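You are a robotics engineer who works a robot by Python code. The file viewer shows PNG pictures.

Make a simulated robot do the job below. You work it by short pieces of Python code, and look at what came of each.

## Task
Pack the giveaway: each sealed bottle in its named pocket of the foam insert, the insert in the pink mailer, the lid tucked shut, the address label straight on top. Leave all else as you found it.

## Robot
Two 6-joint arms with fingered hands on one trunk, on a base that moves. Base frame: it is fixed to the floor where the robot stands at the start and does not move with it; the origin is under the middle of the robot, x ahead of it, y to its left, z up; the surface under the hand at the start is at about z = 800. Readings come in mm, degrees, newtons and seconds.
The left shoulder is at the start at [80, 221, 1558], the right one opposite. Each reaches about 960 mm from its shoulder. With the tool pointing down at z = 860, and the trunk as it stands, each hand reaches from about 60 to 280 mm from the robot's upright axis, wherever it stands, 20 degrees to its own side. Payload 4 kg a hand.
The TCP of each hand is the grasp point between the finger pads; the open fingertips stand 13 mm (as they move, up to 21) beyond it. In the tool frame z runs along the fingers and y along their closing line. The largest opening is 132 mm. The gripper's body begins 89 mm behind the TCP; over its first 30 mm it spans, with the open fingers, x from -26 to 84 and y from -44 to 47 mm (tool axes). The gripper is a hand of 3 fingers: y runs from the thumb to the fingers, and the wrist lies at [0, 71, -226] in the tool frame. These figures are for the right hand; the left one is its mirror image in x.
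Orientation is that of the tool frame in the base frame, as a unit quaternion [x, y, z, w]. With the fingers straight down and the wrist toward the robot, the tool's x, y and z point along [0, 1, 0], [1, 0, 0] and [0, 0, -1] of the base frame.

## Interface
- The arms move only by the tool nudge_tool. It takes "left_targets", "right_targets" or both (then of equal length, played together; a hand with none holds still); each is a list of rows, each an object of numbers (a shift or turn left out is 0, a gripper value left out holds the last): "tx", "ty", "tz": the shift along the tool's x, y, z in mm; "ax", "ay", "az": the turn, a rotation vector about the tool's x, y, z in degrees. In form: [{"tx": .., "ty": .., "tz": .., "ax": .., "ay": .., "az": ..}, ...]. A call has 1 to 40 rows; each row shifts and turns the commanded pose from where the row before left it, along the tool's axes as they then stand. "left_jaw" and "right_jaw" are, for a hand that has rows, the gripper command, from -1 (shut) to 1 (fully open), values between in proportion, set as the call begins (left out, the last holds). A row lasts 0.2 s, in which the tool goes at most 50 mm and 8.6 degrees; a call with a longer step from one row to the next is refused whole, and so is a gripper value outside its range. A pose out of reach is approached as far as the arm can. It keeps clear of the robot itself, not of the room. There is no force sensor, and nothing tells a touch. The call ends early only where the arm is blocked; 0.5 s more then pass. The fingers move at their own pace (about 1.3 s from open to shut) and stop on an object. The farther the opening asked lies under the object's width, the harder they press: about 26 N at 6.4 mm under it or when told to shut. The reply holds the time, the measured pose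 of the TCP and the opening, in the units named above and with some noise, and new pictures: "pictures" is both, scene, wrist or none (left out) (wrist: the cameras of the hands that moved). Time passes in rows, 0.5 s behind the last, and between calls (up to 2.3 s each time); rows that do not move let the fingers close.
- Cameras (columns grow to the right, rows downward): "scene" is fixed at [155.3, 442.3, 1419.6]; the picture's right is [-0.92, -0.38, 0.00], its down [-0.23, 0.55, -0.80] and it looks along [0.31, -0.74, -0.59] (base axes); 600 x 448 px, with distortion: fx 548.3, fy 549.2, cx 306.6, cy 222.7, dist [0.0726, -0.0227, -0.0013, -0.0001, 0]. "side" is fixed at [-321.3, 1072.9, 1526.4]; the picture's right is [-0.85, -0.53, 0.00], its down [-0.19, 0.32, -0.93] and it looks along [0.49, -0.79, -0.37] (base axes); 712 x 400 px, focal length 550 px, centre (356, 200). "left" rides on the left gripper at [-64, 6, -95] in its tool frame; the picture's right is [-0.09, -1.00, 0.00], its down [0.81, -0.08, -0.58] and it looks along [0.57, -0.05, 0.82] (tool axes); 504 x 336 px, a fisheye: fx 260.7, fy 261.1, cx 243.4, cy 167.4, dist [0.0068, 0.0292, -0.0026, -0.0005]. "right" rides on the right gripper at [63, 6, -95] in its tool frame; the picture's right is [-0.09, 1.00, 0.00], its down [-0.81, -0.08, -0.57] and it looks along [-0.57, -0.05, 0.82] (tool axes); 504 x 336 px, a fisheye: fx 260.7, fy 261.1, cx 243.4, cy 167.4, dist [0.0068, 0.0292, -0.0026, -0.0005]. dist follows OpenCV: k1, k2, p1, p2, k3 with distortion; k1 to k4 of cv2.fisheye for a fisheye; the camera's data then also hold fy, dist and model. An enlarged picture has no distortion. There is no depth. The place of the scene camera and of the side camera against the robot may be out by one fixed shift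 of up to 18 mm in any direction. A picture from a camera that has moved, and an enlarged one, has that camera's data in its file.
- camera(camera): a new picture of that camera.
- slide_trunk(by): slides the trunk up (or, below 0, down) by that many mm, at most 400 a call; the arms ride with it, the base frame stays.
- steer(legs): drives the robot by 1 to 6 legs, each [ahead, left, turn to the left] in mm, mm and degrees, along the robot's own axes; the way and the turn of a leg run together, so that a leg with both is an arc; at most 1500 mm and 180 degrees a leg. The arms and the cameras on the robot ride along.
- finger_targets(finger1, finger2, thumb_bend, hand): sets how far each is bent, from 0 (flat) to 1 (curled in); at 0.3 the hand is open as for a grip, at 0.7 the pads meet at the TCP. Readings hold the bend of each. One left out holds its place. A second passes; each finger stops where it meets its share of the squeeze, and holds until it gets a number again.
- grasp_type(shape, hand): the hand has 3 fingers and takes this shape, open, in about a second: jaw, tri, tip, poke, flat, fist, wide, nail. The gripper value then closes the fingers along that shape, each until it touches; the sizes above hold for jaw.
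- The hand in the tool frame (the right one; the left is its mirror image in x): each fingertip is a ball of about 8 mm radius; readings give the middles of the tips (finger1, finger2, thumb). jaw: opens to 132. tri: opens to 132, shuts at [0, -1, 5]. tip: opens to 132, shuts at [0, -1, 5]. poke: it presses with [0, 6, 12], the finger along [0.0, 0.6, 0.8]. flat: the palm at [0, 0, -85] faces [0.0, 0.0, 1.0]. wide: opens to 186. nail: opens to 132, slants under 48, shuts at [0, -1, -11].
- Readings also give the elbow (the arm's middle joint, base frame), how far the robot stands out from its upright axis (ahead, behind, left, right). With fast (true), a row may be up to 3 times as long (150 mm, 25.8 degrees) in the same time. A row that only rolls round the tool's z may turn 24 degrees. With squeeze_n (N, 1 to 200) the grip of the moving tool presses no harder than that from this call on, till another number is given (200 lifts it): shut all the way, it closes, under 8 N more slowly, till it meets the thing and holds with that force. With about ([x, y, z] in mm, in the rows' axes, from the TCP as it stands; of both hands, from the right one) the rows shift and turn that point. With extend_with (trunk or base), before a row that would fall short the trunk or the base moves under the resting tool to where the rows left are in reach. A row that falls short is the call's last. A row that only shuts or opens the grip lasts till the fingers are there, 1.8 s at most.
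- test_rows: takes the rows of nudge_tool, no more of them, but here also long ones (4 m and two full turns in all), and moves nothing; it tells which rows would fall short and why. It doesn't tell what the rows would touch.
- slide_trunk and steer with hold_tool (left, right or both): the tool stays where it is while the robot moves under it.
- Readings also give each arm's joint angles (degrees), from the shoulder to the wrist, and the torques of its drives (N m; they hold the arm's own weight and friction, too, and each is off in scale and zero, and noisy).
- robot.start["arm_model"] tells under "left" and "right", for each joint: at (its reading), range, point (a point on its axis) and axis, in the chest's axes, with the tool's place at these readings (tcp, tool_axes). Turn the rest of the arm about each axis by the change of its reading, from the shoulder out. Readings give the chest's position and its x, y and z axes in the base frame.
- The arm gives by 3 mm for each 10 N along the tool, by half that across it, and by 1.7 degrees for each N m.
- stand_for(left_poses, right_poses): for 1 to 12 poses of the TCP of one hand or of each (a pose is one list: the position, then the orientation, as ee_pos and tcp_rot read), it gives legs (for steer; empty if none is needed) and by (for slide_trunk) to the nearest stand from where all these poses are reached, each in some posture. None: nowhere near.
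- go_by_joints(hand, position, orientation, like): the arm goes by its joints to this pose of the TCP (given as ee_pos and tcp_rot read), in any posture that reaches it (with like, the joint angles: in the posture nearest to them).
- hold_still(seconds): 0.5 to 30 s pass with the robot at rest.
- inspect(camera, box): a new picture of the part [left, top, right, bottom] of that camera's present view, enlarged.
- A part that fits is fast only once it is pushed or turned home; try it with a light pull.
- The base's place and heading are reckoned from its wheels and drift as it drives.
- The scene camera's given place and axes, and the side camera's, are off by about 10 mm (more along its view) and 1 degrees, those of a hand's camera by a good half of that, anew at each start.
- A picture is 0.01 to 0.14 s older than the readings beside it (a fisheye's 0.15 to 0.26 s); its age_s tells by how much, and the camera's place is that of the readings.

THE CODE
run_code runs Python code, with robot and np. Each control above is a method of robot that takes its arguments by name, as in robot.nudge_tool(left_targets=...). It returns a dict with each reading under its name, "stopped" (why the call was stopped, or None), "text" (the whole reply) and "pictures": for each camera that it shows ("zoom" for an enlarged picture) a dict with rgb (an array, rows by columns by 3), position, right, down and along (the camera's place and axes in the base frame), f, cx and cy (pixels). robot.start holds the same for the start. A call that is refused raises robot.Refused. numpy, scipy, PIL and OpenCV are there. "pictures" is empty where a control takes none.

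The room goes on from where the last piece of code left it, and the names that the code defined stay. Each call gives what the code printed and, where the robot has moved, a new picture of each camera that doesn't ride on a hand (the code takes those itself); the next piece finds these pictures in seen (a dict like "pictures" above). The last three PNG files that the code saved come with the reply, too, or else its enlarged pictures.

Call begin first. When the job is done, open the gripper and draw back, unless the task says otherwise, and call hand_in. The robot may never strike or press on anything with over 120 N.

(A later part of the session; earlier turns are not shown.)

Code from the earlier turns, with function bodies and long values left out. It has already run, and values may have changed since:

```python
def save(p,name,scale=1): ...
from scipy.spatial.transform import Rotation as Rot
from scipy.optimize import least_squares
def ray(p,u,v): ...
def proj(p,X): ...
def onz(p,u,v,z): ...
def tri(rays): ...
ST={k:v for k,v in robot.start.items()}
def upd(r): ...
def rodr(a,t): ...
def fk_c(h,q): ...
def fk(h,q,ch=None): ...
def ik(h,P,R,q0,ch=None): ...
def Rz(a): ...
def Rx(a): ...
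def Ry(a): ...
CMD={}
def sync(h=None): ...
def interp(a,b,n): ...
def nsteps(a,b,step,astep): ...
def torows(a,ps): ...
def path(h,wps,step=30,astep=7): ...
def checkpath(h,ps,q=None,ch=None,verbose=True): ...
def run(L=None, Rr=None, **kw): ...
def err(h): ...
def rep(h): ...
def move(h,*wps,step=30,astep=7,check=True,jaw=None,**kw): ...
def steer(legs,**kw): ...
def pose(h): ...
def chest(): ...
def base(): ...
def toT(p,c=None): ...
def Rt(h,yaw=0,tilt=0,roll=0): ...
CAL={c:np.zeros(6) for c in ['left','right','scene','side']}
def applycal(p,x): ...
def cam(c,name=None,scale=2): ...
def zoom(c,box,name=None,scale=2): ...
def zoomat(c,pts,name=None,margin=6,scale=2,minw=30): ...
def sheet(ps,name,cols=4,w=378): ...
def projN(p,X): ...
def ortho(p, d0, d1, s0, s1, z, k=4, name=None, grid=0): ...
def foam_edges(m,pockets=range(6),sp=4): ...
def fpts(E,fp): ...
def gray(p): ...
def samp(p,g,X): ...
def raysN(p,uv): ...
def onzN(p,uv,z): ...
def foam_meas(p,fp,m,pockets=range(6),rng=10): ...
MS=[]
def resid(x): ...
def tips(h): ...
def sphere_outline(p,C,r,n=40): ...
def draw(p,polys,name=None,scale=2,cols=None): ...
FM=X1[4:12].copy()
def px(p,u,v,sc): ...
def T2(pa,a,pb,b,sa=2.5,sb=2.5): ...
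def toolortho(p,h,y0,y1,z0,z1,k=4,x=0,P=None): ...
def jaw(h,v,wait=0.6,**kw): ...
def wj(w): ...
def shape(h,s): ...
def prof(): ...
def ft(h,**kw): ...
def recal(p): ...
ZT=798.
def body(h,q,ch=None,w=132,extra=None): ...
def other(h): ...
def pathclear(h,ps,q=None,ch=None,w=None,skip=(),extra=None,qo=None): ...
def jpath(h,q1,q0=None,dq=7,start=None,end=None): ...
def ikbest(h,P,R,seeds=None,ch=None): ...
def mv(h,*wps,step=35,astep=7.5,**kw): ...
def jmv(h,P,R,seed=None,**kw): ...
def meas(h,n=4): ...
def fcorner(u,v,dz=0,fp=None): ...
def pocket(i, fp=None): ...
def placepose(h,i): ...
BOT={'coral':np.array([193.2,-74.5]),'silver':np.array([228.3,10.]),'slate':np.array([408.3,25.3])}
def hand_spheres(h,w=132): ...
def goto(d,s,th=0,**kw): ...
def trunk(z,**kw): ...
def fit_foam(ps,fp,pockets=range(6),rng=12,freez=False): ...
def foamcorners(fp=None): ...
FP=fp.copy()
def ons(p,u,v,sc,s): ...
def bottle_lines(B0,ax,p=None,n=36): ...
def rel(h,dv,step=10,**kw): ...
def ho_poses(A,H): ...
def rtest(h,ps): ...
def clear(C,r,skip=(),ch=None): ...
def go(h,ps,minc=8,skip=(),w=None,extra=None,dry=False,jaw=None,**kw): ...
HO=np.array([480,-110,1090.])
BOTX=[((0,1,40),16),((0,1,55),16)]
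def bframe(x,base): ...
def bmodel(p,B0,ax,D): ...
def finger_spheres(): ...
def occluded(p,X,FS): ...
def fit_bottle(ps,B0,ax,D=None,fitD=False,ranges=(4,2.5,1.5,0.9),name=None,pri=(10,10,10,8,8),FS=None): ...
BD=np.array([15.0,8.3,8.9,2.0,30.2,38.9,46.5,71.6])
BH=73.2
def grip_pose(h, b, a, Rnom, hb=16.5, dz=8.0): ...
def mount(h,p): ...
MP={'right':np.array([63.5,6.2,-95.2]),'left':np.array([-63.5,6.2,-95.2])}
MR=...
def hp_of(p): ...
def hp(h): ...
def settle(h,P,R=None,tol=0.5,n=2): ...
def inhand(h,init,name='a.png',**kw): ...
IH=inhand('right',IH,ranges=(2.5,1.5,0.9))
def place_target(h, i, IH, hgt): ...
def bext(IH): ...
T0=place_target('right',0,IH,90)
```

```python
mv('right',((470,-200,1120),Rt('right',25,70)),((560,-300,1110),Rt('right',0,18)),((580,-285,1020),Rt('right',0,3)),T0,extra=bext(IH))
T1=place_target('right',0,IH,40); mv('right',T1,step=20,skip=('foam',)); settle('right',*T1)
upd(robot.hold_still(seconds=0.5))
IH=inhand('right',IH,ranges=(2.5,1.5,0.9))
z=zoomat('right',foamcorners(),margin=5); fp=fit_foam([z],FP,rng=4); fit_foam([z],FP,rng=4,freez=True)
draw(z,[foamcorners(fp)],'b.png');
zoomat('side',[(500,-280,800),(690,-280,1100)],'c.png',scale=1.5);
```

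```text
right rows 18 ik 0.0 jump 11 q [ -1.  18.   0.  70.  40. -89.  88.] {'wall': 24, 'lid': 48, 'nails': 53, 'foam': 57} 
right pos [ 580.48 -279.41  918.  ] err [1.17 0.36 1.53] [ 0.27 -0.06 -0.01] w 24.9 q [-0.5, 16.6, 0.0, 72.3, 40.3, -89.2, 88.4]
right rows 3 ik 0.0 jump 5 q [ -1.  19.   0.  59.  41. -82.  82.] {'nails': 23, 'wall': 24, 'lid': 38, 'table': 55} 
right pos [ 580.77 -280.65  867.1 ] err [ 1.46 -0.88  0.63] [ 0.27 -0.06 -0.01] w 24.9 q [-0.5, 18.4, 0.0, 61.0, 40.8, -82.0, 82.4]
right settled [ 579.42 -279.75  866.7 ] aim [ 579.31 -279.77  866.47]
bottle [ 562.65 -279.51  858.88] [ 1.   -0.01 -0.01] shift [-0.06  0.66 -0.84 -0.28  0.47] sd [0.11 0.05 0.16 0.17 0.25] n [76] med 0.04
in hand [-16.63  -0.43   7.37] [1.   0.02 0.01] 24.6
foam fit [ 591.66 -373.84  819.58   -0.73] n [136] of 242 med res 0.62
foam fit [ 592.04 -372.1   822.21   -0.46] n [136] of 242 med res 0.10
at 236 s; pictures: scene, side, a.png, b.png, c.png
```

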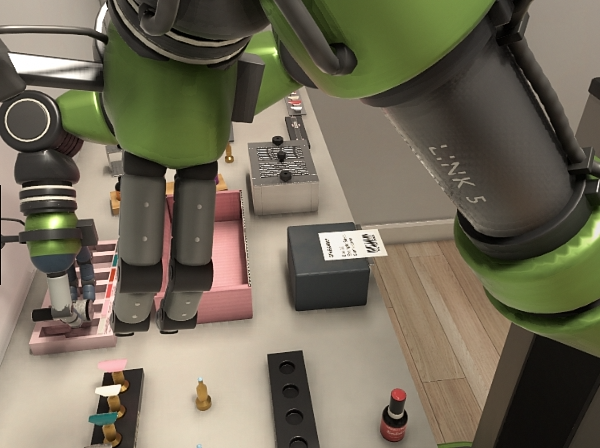

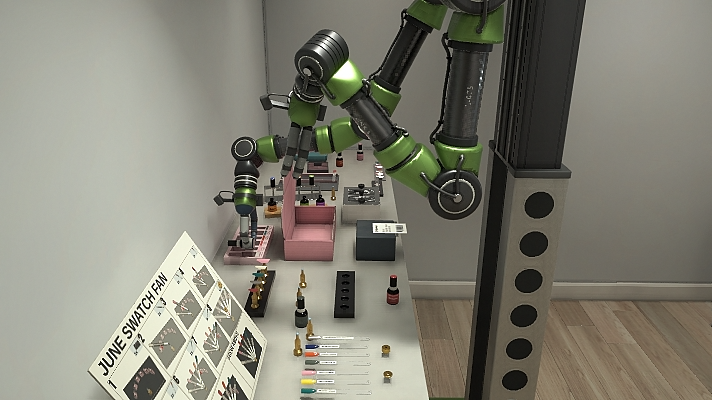

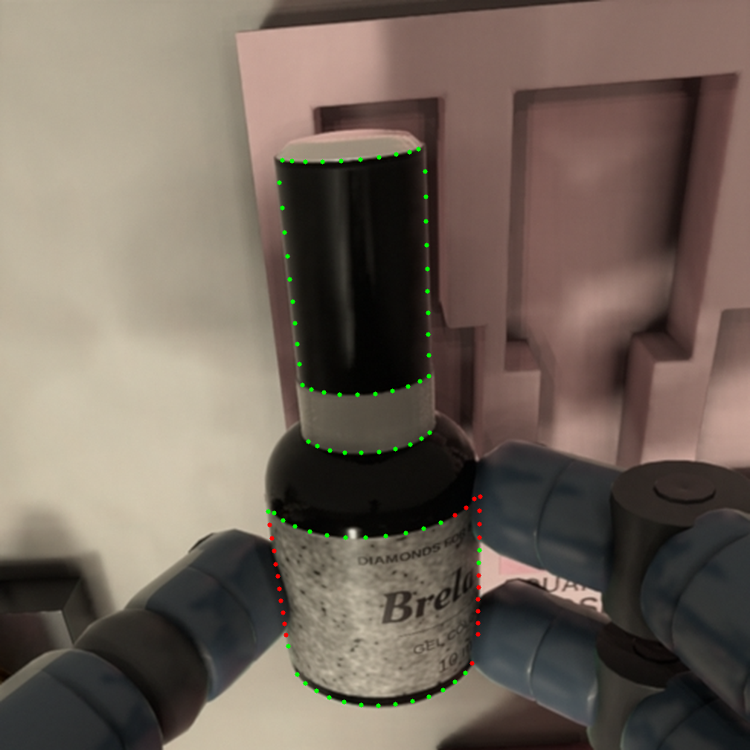

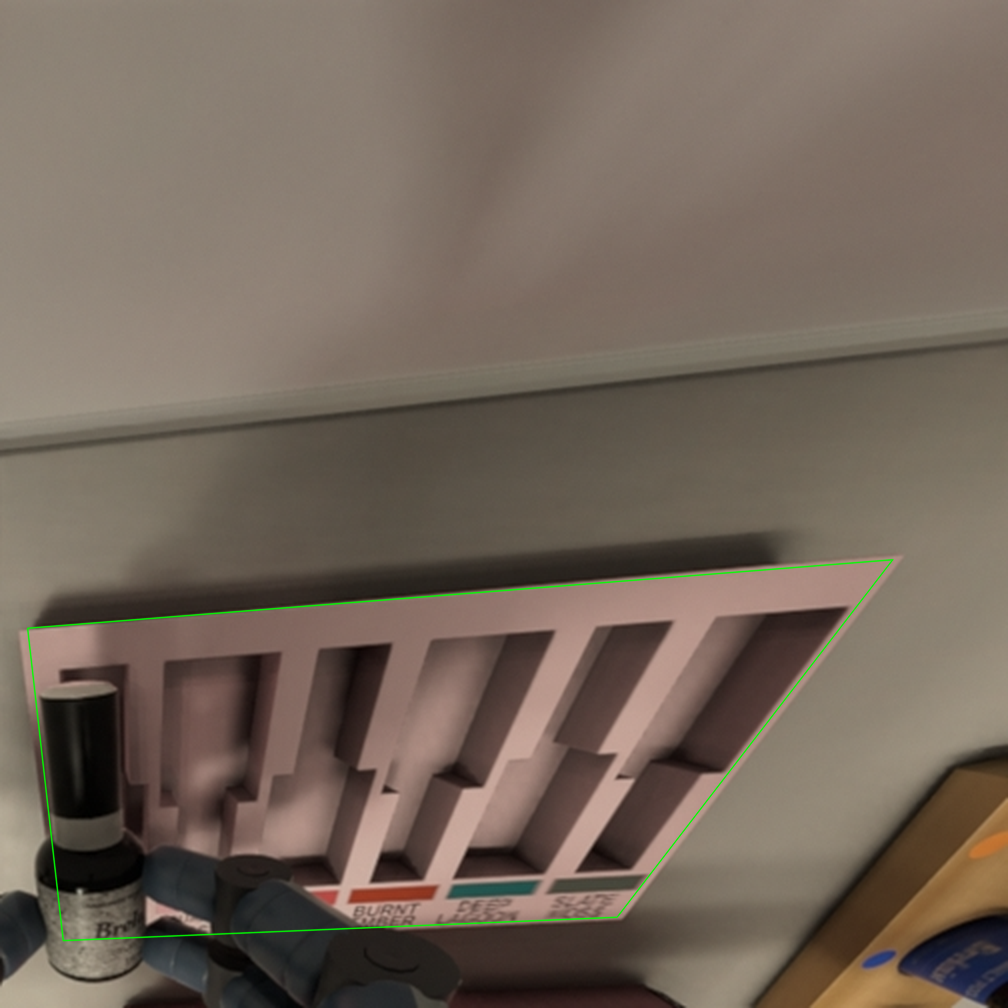

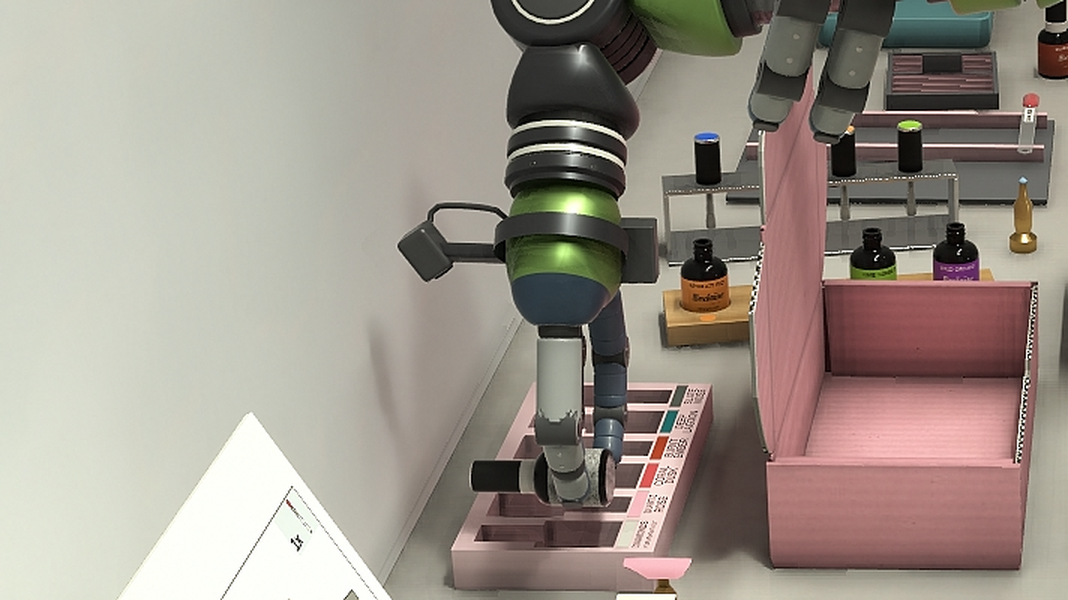

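```python
GROUPS=[[(h,p,ok,uv,tuple(range(6))) for h,p,ok,uv in MS]]
def addview(g,p,fp,pockets=tuple(range(6)),rng=3):
    f,ok,uv=foam_meas(p,fp,FM,pockets,rng)
    P,N=fpts(foam_edges(FM,pockets),f); ok=ok&~occluded(p,P,finger_spheres())
    while len(GROUPS)<=g: GROUPS.append([])
    GROUPS[g].append((p['cam'],p['raw'],ok,uv,pockets)); print('view added',ok.sum())
addview(1,z,np.array([592.04,-372.1,822.2,-0.46]),(1,2,3,4,5))
def BA():
    nv=sum(len(g) for g in GROUPS); ng=len(GROUPS)
    def resid(x):
        zt=x[0]; m=np.r_[x[1:8],41.2]; cal={'left':x[8:14],'right':x[14:20]}; out=[]; j=0; o=20+3*ng
        for gi,g in enumerate(GROUPS):
            f=x[20+3*gi:23+3*gi]; fp=np.array([f[0],f[1],zt,f[2]])
            for h,p,ok,uv,pk in g:
                P,N=fpts(foam_edges(m,pk),fp); q=applycal(p,cal[h]+x[o+6*j:o+6*j+6]); j+=1
                out.append(((onzN(q,uv[ok],zt)-P[ok])*N[ok]).sum(1)/0.4)
        r=np.concatenate(out); r=np.sign(r)*np.sqrt(np.log1p(r*r))
        return np.r_[r,(x[o:].reshape(-1,6)/[.4,.4,.4,.1,.1,.1]).ravel(),x[8:20]/np.tile([5,5,5,.7,.7,.7],2)]
    x0=np.r_[822.5,FM[:7]*0.995,CAL['left'],CAL['right'],np.tile([FP[0],FP[1]-1,FP[3]],ng),np.zeros(6*nv)]
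    s=least_squares(resid,x0,max_nfev=30); sd=np.sqrt(np.diag(np.linalg.inv(s.jac.T@s.jac)))
    print('z',s.x[0],sd[0],'model',s.x[1:8]); print('L',s.x[8:14],sd[8:14]); print('R',s.x[14:20],sd[14:20]); print(s.x[20:20+3*ng].reshape(-1,3)); print(np.abs(s.x[20+3*ng:].reshape(-1,6)).max(0))
    return s.x
mv('right',T0,step=20,skip=('foam',)); upd(robot.hold_still(seconds=0.5))
zb=zoomat('right',foamcorners(),margin=5); addview(1,zb,np.array([592.04,-371.5,822.2,-0.46]),(1,2,3,4,5))
mv('right',((575,-340,1010),Rt('right',0,10))); upd(robot.hold_still(seconds=0.5))
zc=zoomat('right',foamcorners(),'a.png',margin=5); addview(1,zc,np.array([592.04,-371,821.5,-0.46]),(0,3,4,5))
mv('right',T0,T1,step=25,skip=('foam',)); settle('right',*T1)
xb=BA()
```

```text
view added 166
right rows 3 ik 0.0 jump 4 q [ -1.  17.   0.  71.  40. -89.  88.] {'wall': 24, 'nails': 31, 'lid': 48, 'table': 72} 
right pos [ 578.99 -280.49  919.  ] err [-0.32 -0.72  2.53] [ 0.24 -0.17 -0.01] w 24.6 q [-0.4, 16.4, 0.0, 72.7, 40.3, -89.2, 88.5]
view added 184
right rows 4 ik 0.0 jump 6 q [  7.  11.   0.  95.  42. -99.  88.] {'wall': 30, 'lid': 44, 'nails': 80, 'foam': 90} 
right pos [ 574.4  -342.53 1011.4 ] err [-0.6  -2.53  1.4 ] [ 0.54  0.07 -0.2 ] w 24.6 q [7.6, 10.3, 0.0, 95.7, 42.1, -99.3, 88.3]
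view added 173
right rows 7 ik 0.0 jump 6 q [ -1.  20.   0.  59.  41. -81.  82.] {'nails': 23, 'wall': 24, 'lid': 38, 'table': 55} 
right pos [ 580.46 -279.63  867.2 ] err [1.15 0.14 0.73] [ 0.35 -0.2   0.1 ] w 24.6 q [-0.4, 18.6, 0.0, 60.7, 40.9, -81.9, 82.0]
right settled [ 579.2  -279.6   867.87] aim [ 579.31 -279.77  866.47]
z 821.8095205948982 0.7294969078125932 model [215.   106.03  35.21  31.62  19.21  43.21 -31.31]
L [-9.89  0.31  0.09 -0.06  0.33 -0.05] [0.62 0.62 0.99 0.09 0.06 0.13]
R [-2.36 -3.9  -1.15 -0.21 -0.55 -0.33] [0.57 0.51 0.97 0.06 0.06 0.12]
[[ 593.35 -368.77   -0.46]
 [ 592.52 -369.85   -0.38]]
[0.61 0.6  1.3  0.2  0.11 0.09]
at 243 s; pictures: scene, side, a.png
```

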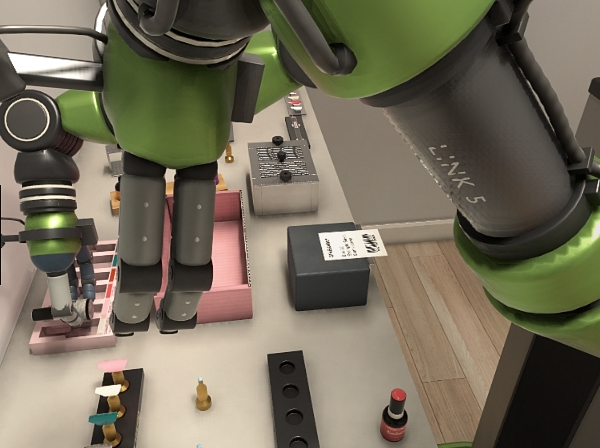

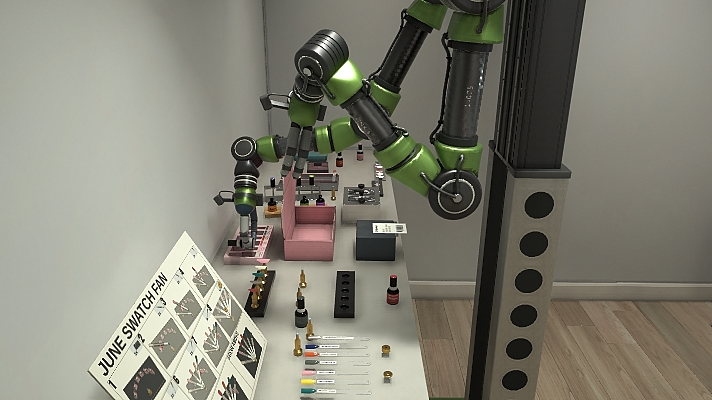

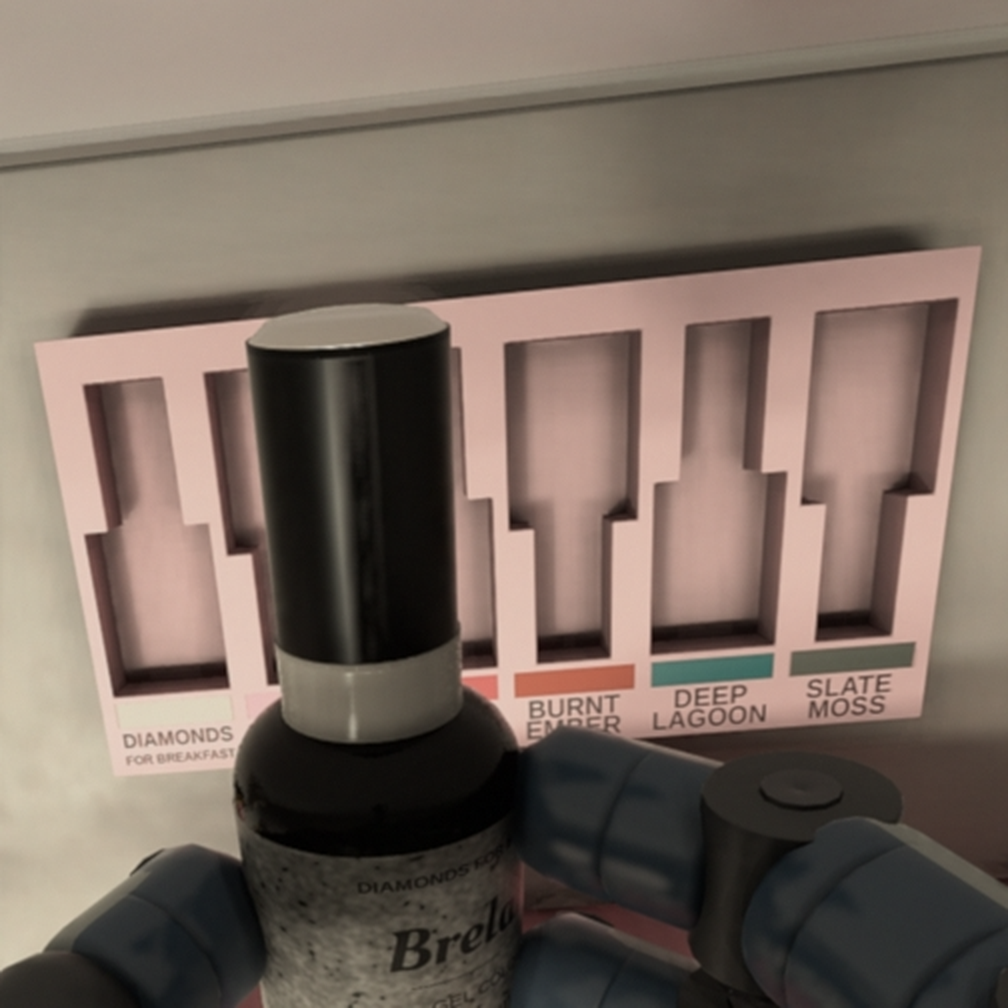

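```python
CAL['left']=xb[8:14].copy(); CAL['right']=xb[14:20].copy(); FM=np.r_[xb[1:8],41.1]; Lf,Wf=FM[0],FM[1]
FP=np.array([xb[23],xb[24],xb[0],xb[25]]); BD=BD*0.99; BH=72.5
FILLED=[]
def occl_spheres(bottles):
    C,r=finger_spheres(); C=list(C); r=list(r)
    for b,a in bottles:
        for t,rr in [(6,15.5),(16,16),(28,16),(42,10),(52,9.5),(60,9.5),(67,9.5)]: C.append(b+a*t); r.append(rr)
    return np.array(C),np.array(r)
def inpocket(i,fp=None):
    c,a=pocket(i,fp); return c-a*BH/2+[0,0,-1.5],a
def fit_foam2(ps,fp,rng=3,held=None,name=None):
    pk=[i for i in range(6) if i not in FILLED]; E=foam_edges(FM,pk); M=[]
    FS=occl_spheres([inpocket(i,fp) for i in FILLED]+([held] if held else []))
    for p in ps:
        f,ok,uv=foam_meas(p,fp,FM,pk,rng); P,N=fpts(E,f); ok=ok&~occluded(p,P,FS); M.append((p,ok,uv))
    def res(x):
        P,N=fpts(E,x); r=np.concatenate([((onzN(p,uv[ok],x[2])-P[ok])*N[ok]).sum(1) for p,ok,uv in M])/0.3
        return np.r_[np.sign(r)*np.sqrt(np.log1p(r*r)),(x[2]-fp[2])/1.0]
    s=least_squares(res,f); sd=np.sqrt(np.diag(np.linalg.inv(s.jac.T@s.jac)))
    print('foam',s.x,'sd',sd,'n',[int(m[1].sum()) for m in M],'med %.2f'%(0.3*np.median(np.abs(s.fun))))
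    return s.x
def pocket_poly(i,fp):
    L,W,pit,bw,cw,ub,uf,bl=FM; v=(2.5-i)*pit
    b0,b1,c1=(uf,uf+bl,ub) if i%2==0 else (ub,ub-bl,uf)
    return [fcorner(u,v+w,0,fp) for u,w in [(b0,bw/2),(b1,bw/2),(b1,cw/2),(c1,cw/2),(c1,-cw/2),(b1,-cw/2),(b1,-bw/2),(b0,-bw/2),(b0,bw/2)]]
def relcheck(h,i,IH,name='a.png'):
    P,R=hp(h); b=P+R@IH[0]; a=R@IH[1]
    v=zoomat(h,[b,b+a*73],margin=30); z=zoomat(h,[fcorner(u,np.clip((2.5-i)*FM[2]+w,-108,108)) for u in (-53,53) for w in(-85,85)],margin=4)
    P,R=hp_of(v); b,a=fit_bottle([v],b,a,ranges=(2.5,1.5,0.9))
    fp=fit_foam2([z],FP,held=(b,a)); c,pa=pocket(i,fp); m=b+a*BH/2; e=m-c; lat=np.cross([0,0,1],pa)
    print('offset along %.2f lateral %.2f height %.2f  yaw %.2f pitch %.2f'%(e@pa,e@lat,e[2],np.degrees(np.arcsin(a@lat)),np.degrees(np.arcsin(a[2]))))
    draw(v,[pocket_poly(i,fp),foamcorners(fp)]+bottle_lines(b,a)[-1:],name)
    return (R.T@(b-P),R.T@a),fp,e,(b,a,pa)
IH=inhand('right',IH,ranges=(2.5,1.5,0.9),name=None)
T2_=place_target('right',0,IH,22); mv('right',T2_,step=10,skip=('foam',)); upd(robot.hold_still(seconds=0.5))
IH,fp,e,_=relcheck('right',0,IH)
```

```text
bottle [ 563.63 -279.12  859.16] [ 1.   -0.01  0.  ] shift [ 1.01  0.25 -0.96  0.14 -0.47] sd [0.11 0.06 0.16 0.18 0.26] n [75] med 0.05
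in hand [-15.62  -0.64   8.6 ] [1.   0.02 0.01] 24.6
right rows 2 ik 0.0 jump 4 q [ -0.  20.   0.  55.  41. -79.  80.] {'nails': 17, 'wall': 25, 'lid': 29, 'table': 41} 
right pos [ 577.52 -281.34  853.7 ] err [-0.86  0.68  1.21] [ 0.35 -0.15  0.04] w 24.5 q [-0.1, 19.1, 0.0, 57.4, 41.1, -80.1, 80.1]
bottle [ 562.98 -282.53  842.85] [ 1.   -0.   -0.01] shift [-0.07 -0.96 -0.15 -0.42  0.29] sd [0.1  0.06 0.15 0.17 0.25] n [77] med 0.06
foam [ 593.17 -369.58  821.25   -0.44] sd [0.08 0.07 0.12 0.07] n [74] med 0.04
offset along -0.55 lateral -1.08 height 21.35  yaw 0.21 pitch -0.40
at 244 s; pictures: scene, side, a.png
```

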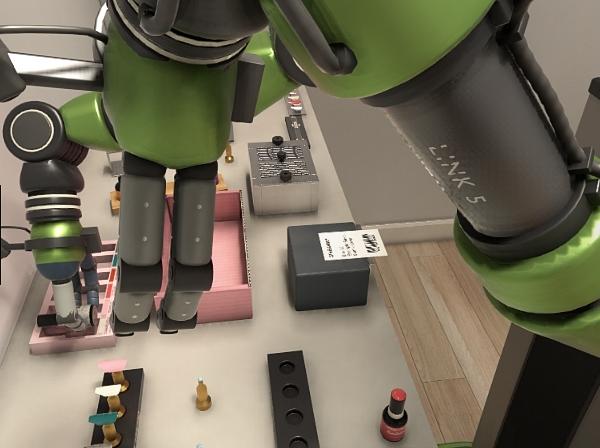

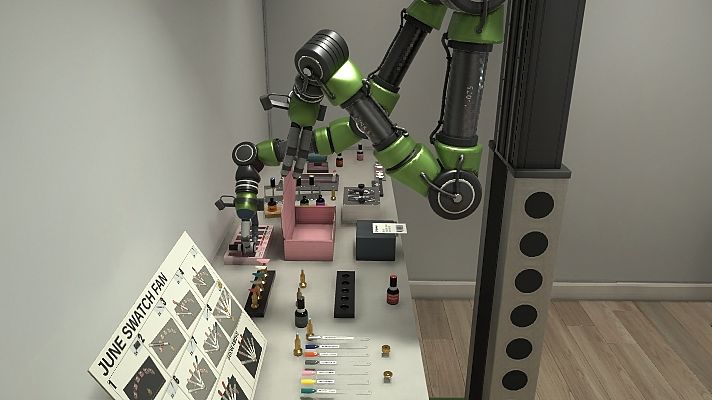

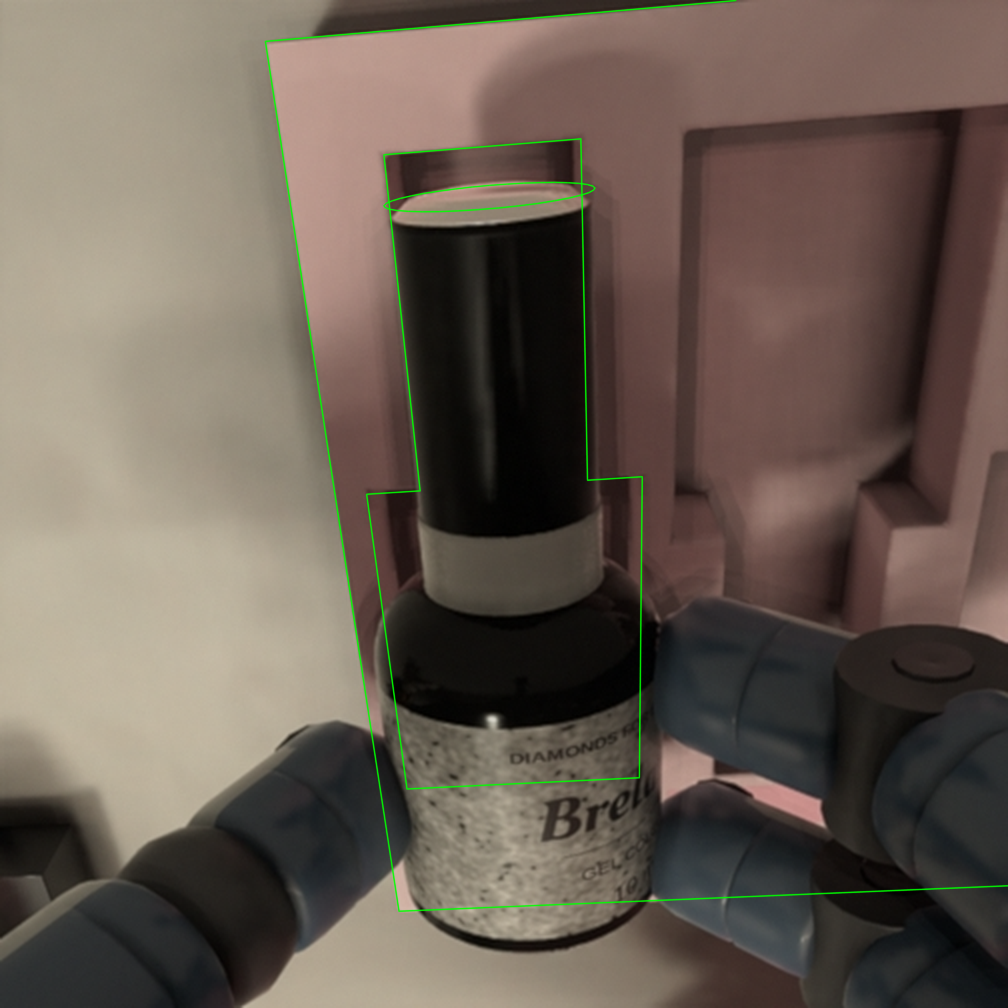

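```python
print(IH)
rel('right',[-e[0],-e[1],9.5-e[2]],step=6); upd(robot.hold_still(seconds=0.5))
IH,fp,e,_=relcheck('right',0,IH); print(IH,ST['right_fingertips'])
zoomat('scene',[(560,-250,800),(650,-310,860)],'b.png',scale=1.7);
```

```text
(array([-15.7 ,   0.46,   8.52]), array([1.  , 0.02, 0.01]))
right pos [ 579.21 -282.04  841.9 ] err [ 0.27 -1.09  1.25] [ 0.38 -0.04  0.04] w 24.5 q [-0.3, 20.3, 0.0, 53.7, 41.4, -78.1, 78.5]
bottle [ 564.   -281.04  832.62] [ 1. -0. -0.] shift [ 0.05 -0.01  0.11  0.11 -0.07] sd [0.1  0.05 0.15 0.16 0.25] n [80] med 0.05
foam [ 593.16 -369.42  821.94   -0.34] sd [0.07 0.07 0.09 0.06] n [79] med 0.06
offset along 0.62 lateral 0.26 height 10.58  yaw 0.13 pitch -0.16
(array([-15.65,   0.43,   8.46]), array([1.  , 0.02, 0.01])) [[12.3, 21.3, 4.5], [-12.7, 21.3, 4.5], [-0.2, -20.2, 2.4]]
at 245 s; pictures: scene, side, a.png, b.png
```

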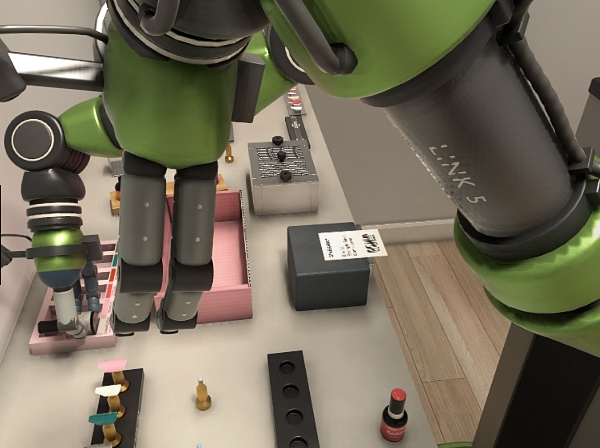

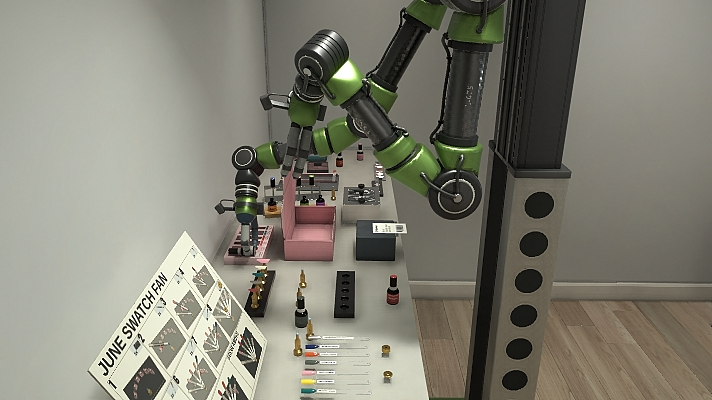

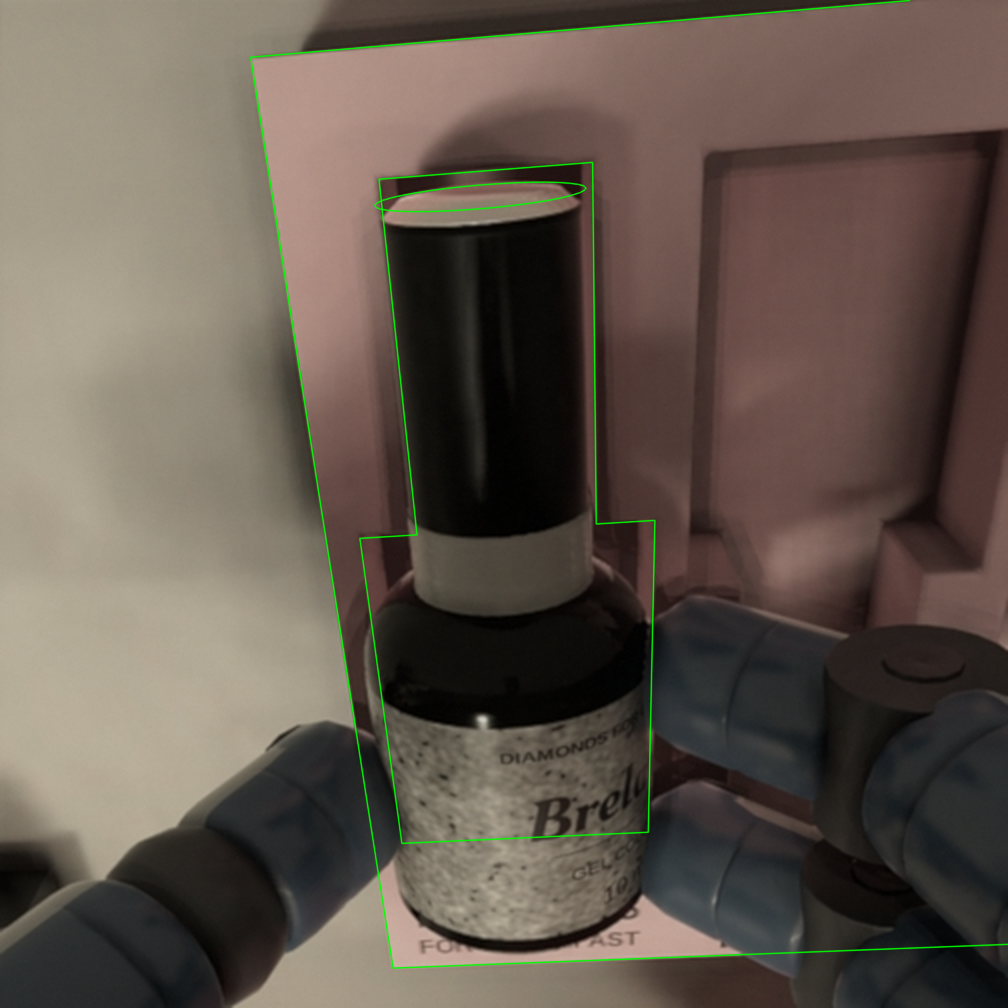

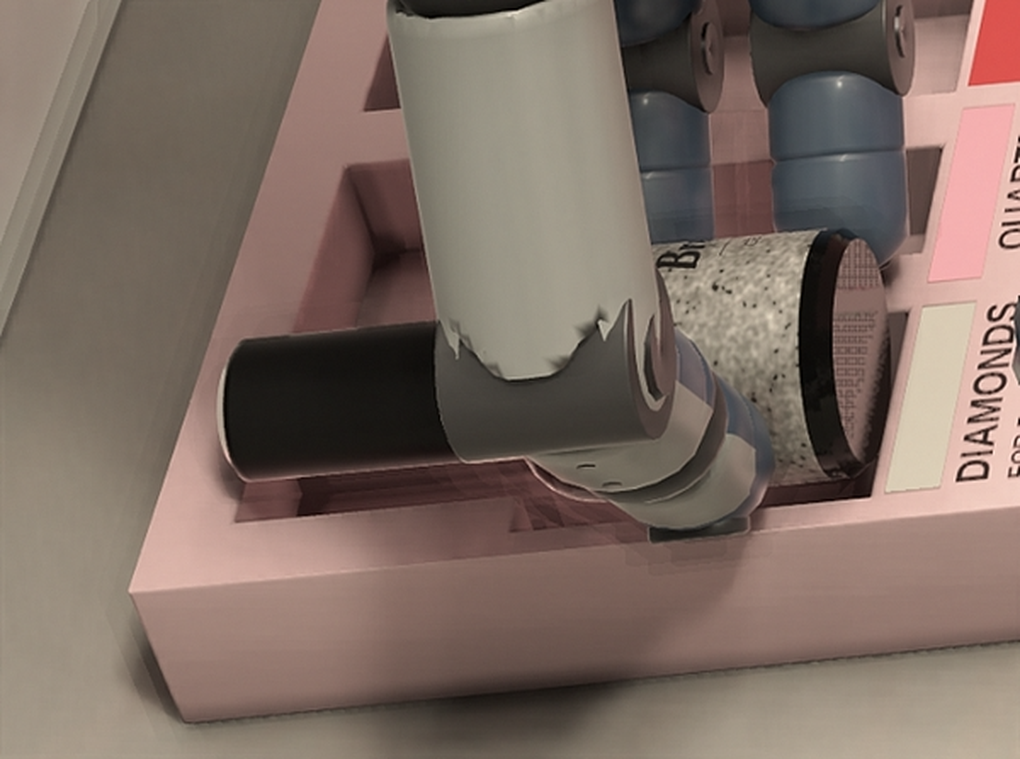

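```python
rel('right',[-0.4,-0.2,-3],step=6)
IH,fp,e,_=relcheck('right',0,IH,name=None)
jaw('right',wj(40),wait=0.7)
v=zoomat('right',[fcorner(-45,110),fcorner(55,60)],'a.png',margin=10)
mv('right',(CMD['right'][0]+[0,0,70],None),step=20,skip=('foam',))
zoomat('scene',[(560,-250,800),(650,-310,860)],'b.png',scale=1.7);
```

```text
right pos [ 579.61 -281.58  839.1 ] err [ 1.07 -0.43  1.45] [ 0.38 -0.04 -0.07] w 24.5 q [-0.2, 20.3, 0.0, 53.2, 41.5, -77.7, 78.1]
bottle [ 560.85 -281.19  830.01] [ 1.   -0.01 -0.01] shift [-0.12  0.44 -0.32 -0.15  0.5 ] sd [0.1  0.06 0.15 0.16 0.25] n [76] med 0.05
foam [ 590.6  -370.11  821.11   -0.49] sd [0.07 0.06 0.09 0.06] n [88] med 0.05
offset along -0.21 lateral 0.71 height 8.45  yaw 0.12 pitch -0.72
right rows 4 ik 0.0 jump 5 q [ -0.  17.   0.  69.  40. -88.  87.] {'nails': 15, 'wall': 25, 'lid': 30, 'table': 44} 
right pos [ 577.86 -280.61  908.3 ] err [-0.68  0.54  0.65] [ 0.38 -0.04 -0.07] w 39.8 q [-0.2, 16.6, 0.0, 70.7, 40.4, -88.1, 87.1]
at 249 s; pictures: scene, side, a.png, b.png
```

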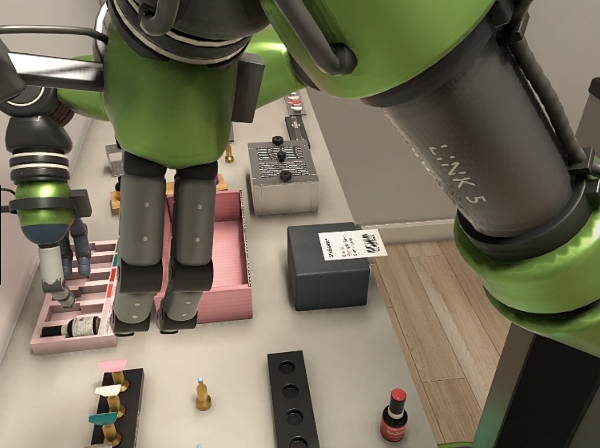

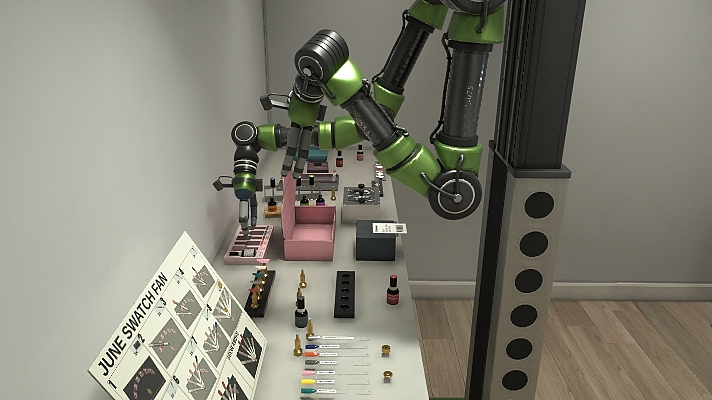

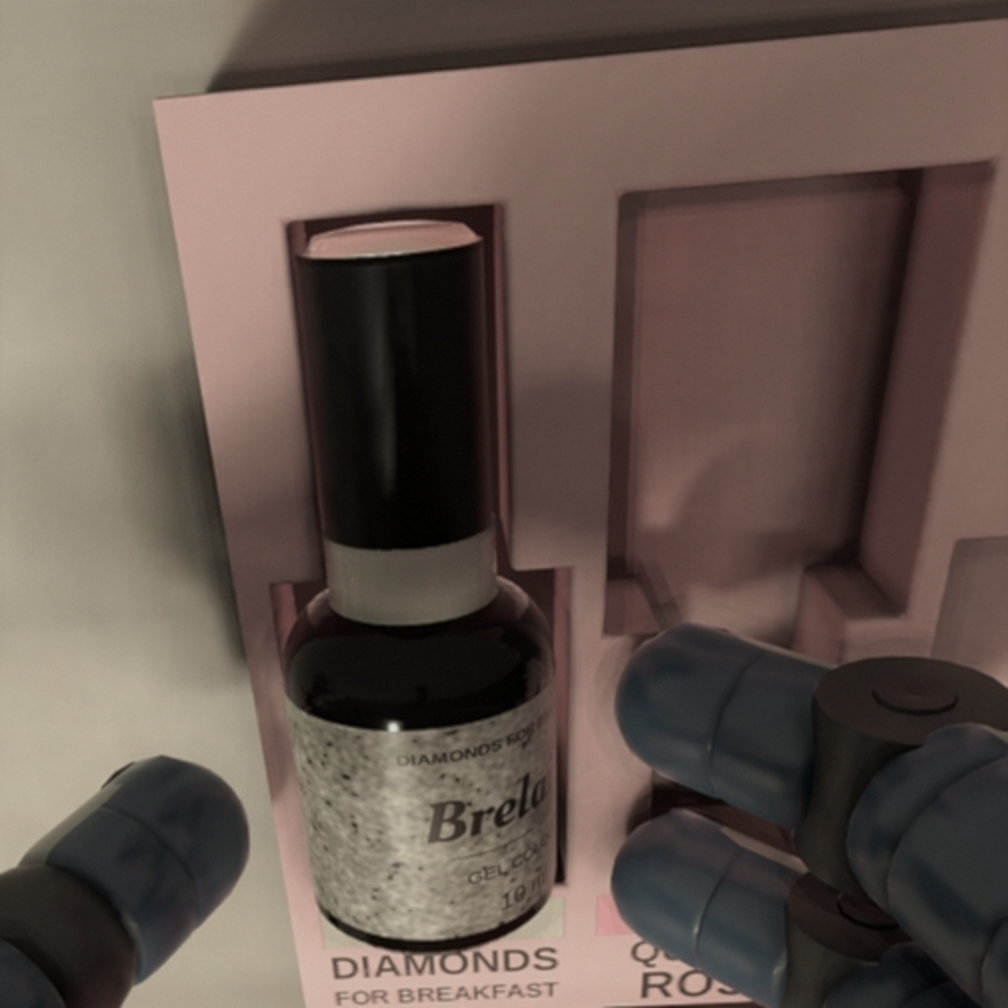

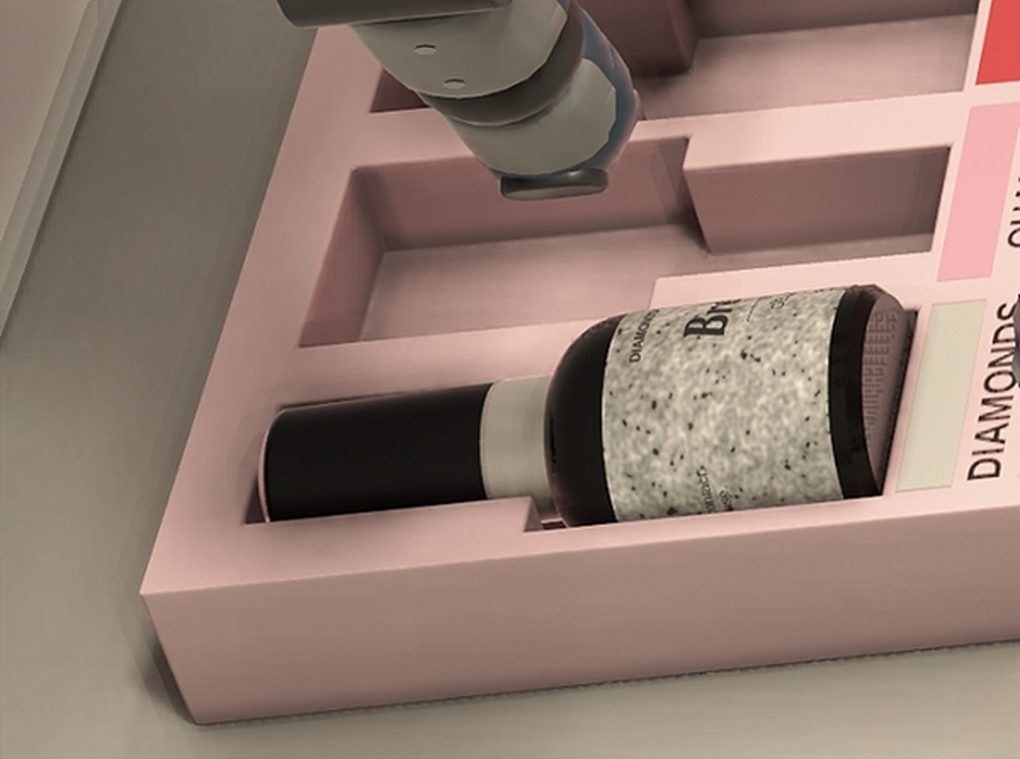

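```python
def seated(h,i,name=None):
    b,a=inpocket(i); v=zoomat(h,[b,b+a*73],margin=18); z=zoomat(h,foamcorners(),margin=4)
    if i not in FILLED: FILLED.append(i)
    fp=fit_foam2([z],FP,rng=4); b,a=inpocket(i,fp)
    b,a=fit_bottle([v],b,a,ranges=(2.5,1.5,0.9),name=name); c,pa=pocket(i,fp); e=b+a*BH/2-c
    print('seated',i,'along %.1f height %.1f pitch %.1f'%(e@pa,e[2],np.degrees(np.arcsin(a[2]))))
seated('right',0)
mv('right',((580,-285,1020),Rt('right',0,3)),((550,-330,1120),Rt('right',0,22)),((500,-350,1120),Rt('right',0,38)),jaw=wj(60))
ZB=797.5
def look_bottle(A,xy,yaw=0):
    v=zoomat(A,[np.r_[xy,ZT],np.r_[xy,ZT+75]],margin=35)
    b,a=fit_bottle([v],np.r_[xy,ZB],np.array([0,0,1.]),pri=(10,10,0.3,0.2,0.2),name='a.png',ranges=(5,3,1.5,0.9)); return b
xy=BOT['coral']+[1.5,-4]
jmv('left',np.r_[xy+[30,20],980],Rt('left',0,0),jaw=wj(40))
mv('left',(np.r_[xy,905],Rt('left',0,0))); upd(robot.hold_still(seconds=0.5))
b=look_bottle('left',xy)
```

```text
foam [ 591.19 -369.16  824.5    -0.05] sd [0.04 0.06 0.08 0.04] n [178] med 0.06
bottle [ 561.08 -282.14  824.76] [1.   0.01 0.  ] shift [ 0.11 -0.82  1.79 -0.35 -0.2 ] sd [0.13 0.04 0.28 0.22 0.48] n [95] med 0.12
seated 0 along 0.1 height 0.3 pitch 0.0
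right rows 11 ik 0.0 jump 8 q [ 14. -12.   0. 131.  48. -92.  76.] {'wall': 26, 'lid': 47, 'nails': 68, 'foam': 87} 
right pos [ 502.44 -351.33 1120.9 ] err [ 2.44 -1.33  0.9 ] [ 0.43 -0.12  0.14] w 59.0 q [14.5, -11.9, 0.0, 131.3, 48.3, -92.3, 75.4]
left rows 8 ik 0.0 jump 5 q [-30. -36.   0. 131.  35. -75. 117.] {'poster': 115, 'rack': 161, 'table': 169, 'gold': 179} 
left pos [225.14 -57.95 977.8 ] err [ 0.44  0.55 -2.2 ] [-0.25 -0.05  0.1 ] w 39.8 q [-29.8, -36.8, 0.0, 131.3, 35.3, -74.6, 116.6]
left rows 3 ik 0.0 jump 6 q [-42. -36.   0. 119.  34. -58. 121.] {'table': 94, 'rack': 111, 'printer': 164, 'gold': 173} 
left pos [196.79 -79.11 904.7 ] err [ 2.09 -0.61 -0.3 ] [-0.19  0.17  0.24] w 39.8 q [-43.4, -36.7, 0.0, 119.0, 33.8, -56.9, 121.4]
bottle [194.6  -77.82 797.87] [-0. -0.  1.] shift [-0.1   0.64  0.37 -0.04  0.09] sd [0.09 0.04 0.28 0.11 0.1 ] n [100] med 0.16
at 256 s; pictures: scene, side, a.png
```

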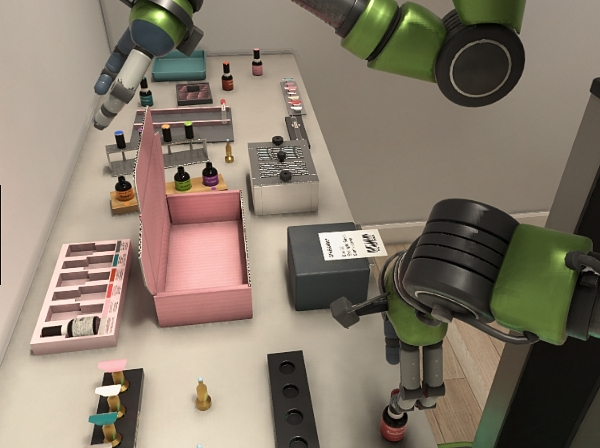

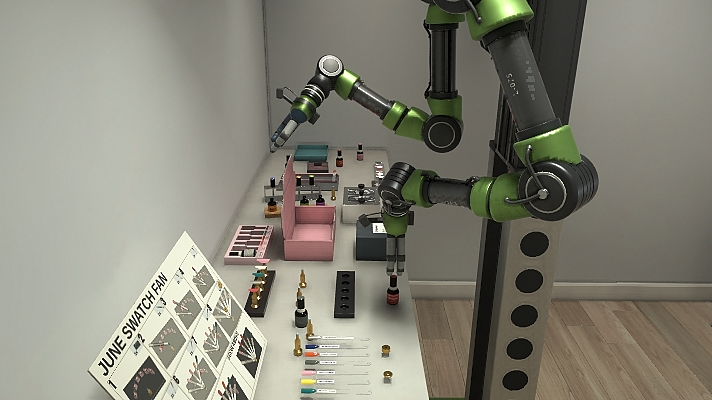

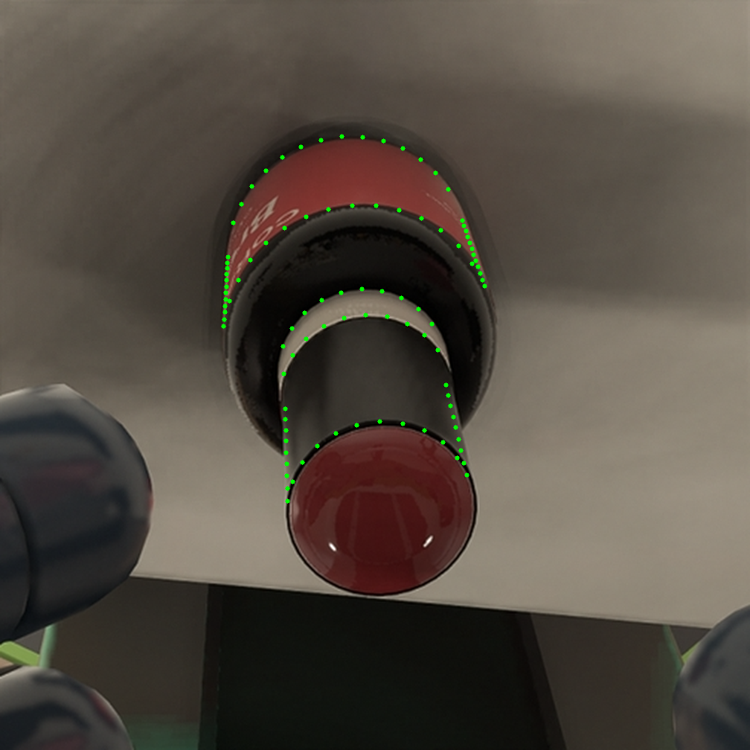

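```python
def relto(h,cur,des):
    # command that takes the hand from the seen pose cur to the seen pose des
    P,R=CMD[h]; return P+R@(cur[1].T@(des[0]-cur[0])), R@cur[1].T@des[1]
def look_bottle(A,xy,name='a.png'):
    v=zoomat(A,[np.r_[xy,ZT],np.r_[xy,ZT+75]],margin=35)
    b,a=fit_bottle([v],np.r_[xy,ZB],np.array([0,0,1.]),pri=(10,10,0.7,0.3,0.3),name=name,ranges=(5,3,1.5,0.9)); return b,hp_of(v)
def pick(A,xy,skip=()):
    b,cur=look_bottle(A,xy,None)
    des=(b+[0,0,65]-cur[1][:,1]*1.5,cur[1]); t=relto(A,cur,des)
    mv(A,(np.r_[t[0][:2],CMD[A][0][2]],t[1]),t,step=15,skip=skip); upd(robot.hold_still(seconds=0.5))
    b,cur=look_bottle(A,b[:2],'a.png'); e=cur[1].T@(b-cur[0]); print('bottle in hand frame',e)
    if abs(e[0])>4 or abs(e[1]-1.5)>4 or abs(e[2]-65)>5: raise Exception('off')
    if np.hypot(e[0],e[1]-1.5)>0.8: rel(A,CMD[A][1]@np.array([e[0],e[1]-1.5,0]))
    jaw(A,-1,squeeze_n=12,wait=1.0); print(ST[A+'_grip_width'],ST[A+'_fingertips'])
    if not 4<ST[A+'_grip_width']<15: raise Exception('grip width')
    rel(A,[0,0,40],step=8); print(ST[A+'_grip_width'])
pick('left',b[:2])
def present(A,HO,yA=20,yB=35):
    B=other(A); sg=1 if A=='left' else -1; RB=Rt(B,yB*sg,90)
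    mv(A,(CMD[A][0]+[0,0,70],None),(HO+[0,0,49],Rt(A,yA*sg,0)),extra=BOTX)
    pre=(HO-70*RB[:,2],RB); q=ikbest(B,*pre,seeds=[[0,0,0,100,80,-60,0]])[0]
    go(B,jpath(B,q,end=pre),jaw=wj(52),w=60); upd(robot.hold_still(seconds=0.5))
def see_held(A,name='b.png',init=None):
    B=other(A); P,R=pose(A); b,a=init or (P+R@[0,0.5,63.5],-R[:,2])
    v=zoomat(B,[b,b+a*73],margin=28); b,a=fit_bottle([v],b,a,name=name,ranges=(5,3,1.5,0.9)); return b,a,hp_of(v)
present('left',HO); b,a,cur=see_held('left')
```

```text
bottle [195.04 -77.77 799.34] [-0. -0.  1.] shift [ 0.44 -0.01  1.84 -0.05  0.08] sd [0.15 0.05 0.53 0.12 0.13] n [99] med 0.14
left rows 4 ik 0.0 jump 3 q [-44. -34.   0. 111.  36. -52. 118.] {'table': 53, 'rack': 87, 'printer': 152, 'gold': 157} 
left pos [195.22 -80.14 863.5 ] err [ 1.26 -0.69 -0.88] [-0.19  0.17  0.24] w 39.8 q [-44.0, -35.0, 0.0, 110.8, 36.2, -51.3, 117.6]
bottle [195.27 -78.85 799.4 ] [ 0. -0.  1.] shift [ 0.36 -1.11  1.9  -0.25 -0.07] sd [0.15 0.05 0.43 0.14 0.14] n [99] med 0.11
bottle in hand frame [-1.45  1.19 62.88]
left pos [195.01 -79.89 863.3 ] err [-0.4  -0.14 -1.08] [-0.19  0.17  0.24] w 39.8 q [-43.6, -34.9, 0.0, 110.9, 36.3, -51.7, 117.3]
8.3 [[-11.9, 10.3, 4.8], [11.5, 11.1, 6.3], [0.2, -13.5, 2.9]]
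left pos [197.14 -81.21 901.3 ] err [ 1.73 -1.45 -3.08] [-0.19  0.17  0.24] w 8.3 q [-43.5, -36.6, 0.0, 118.4, 33.9, -56.5, 121.3]
8.3
left rows 12 ik 0.0 jump 7 q [ -20.   10.    0.  120.   30. -100.  143.] {'table': 70, 'rack': 101, 'arm': 117, 'lid': 128} 
left pos [ 479.5  -107.97 1137.7 ] err [-0.5   2.03 -1.3 ] [-0.22  0.14  0.15] w 9.5 q [-19.6, 8.8, 0.0, 121.3, 30.2, -100.1, 143.5]
right rows 13 ik 0.0 jump 7 q [ -5. -28.   0. 107.  94. -70. -11.] {'arm': 38, 'lid': 40, 'printer': 153, 'wall': 158} 
right pos [ 422.69 -153.52 1091.8 ] err [ 0.03 -3.37  1.8 ] [ 0.4   0.01 -0.06] w 51.9 q [-4.5, -28.3, 0.0, 107.8, 94.1, -71.2, -11.2]
bottle [ 480.51 -110.49 1075.55] [-0.03  0.04  1.  ] shift [ 0.47 -1.52  1.32  2.16 -1.03] sd [0.17 0.13 0.1  0.17 0.35] n [86] med 0.05
at 269 s; pictures: scene, side, a.png, b.png
```

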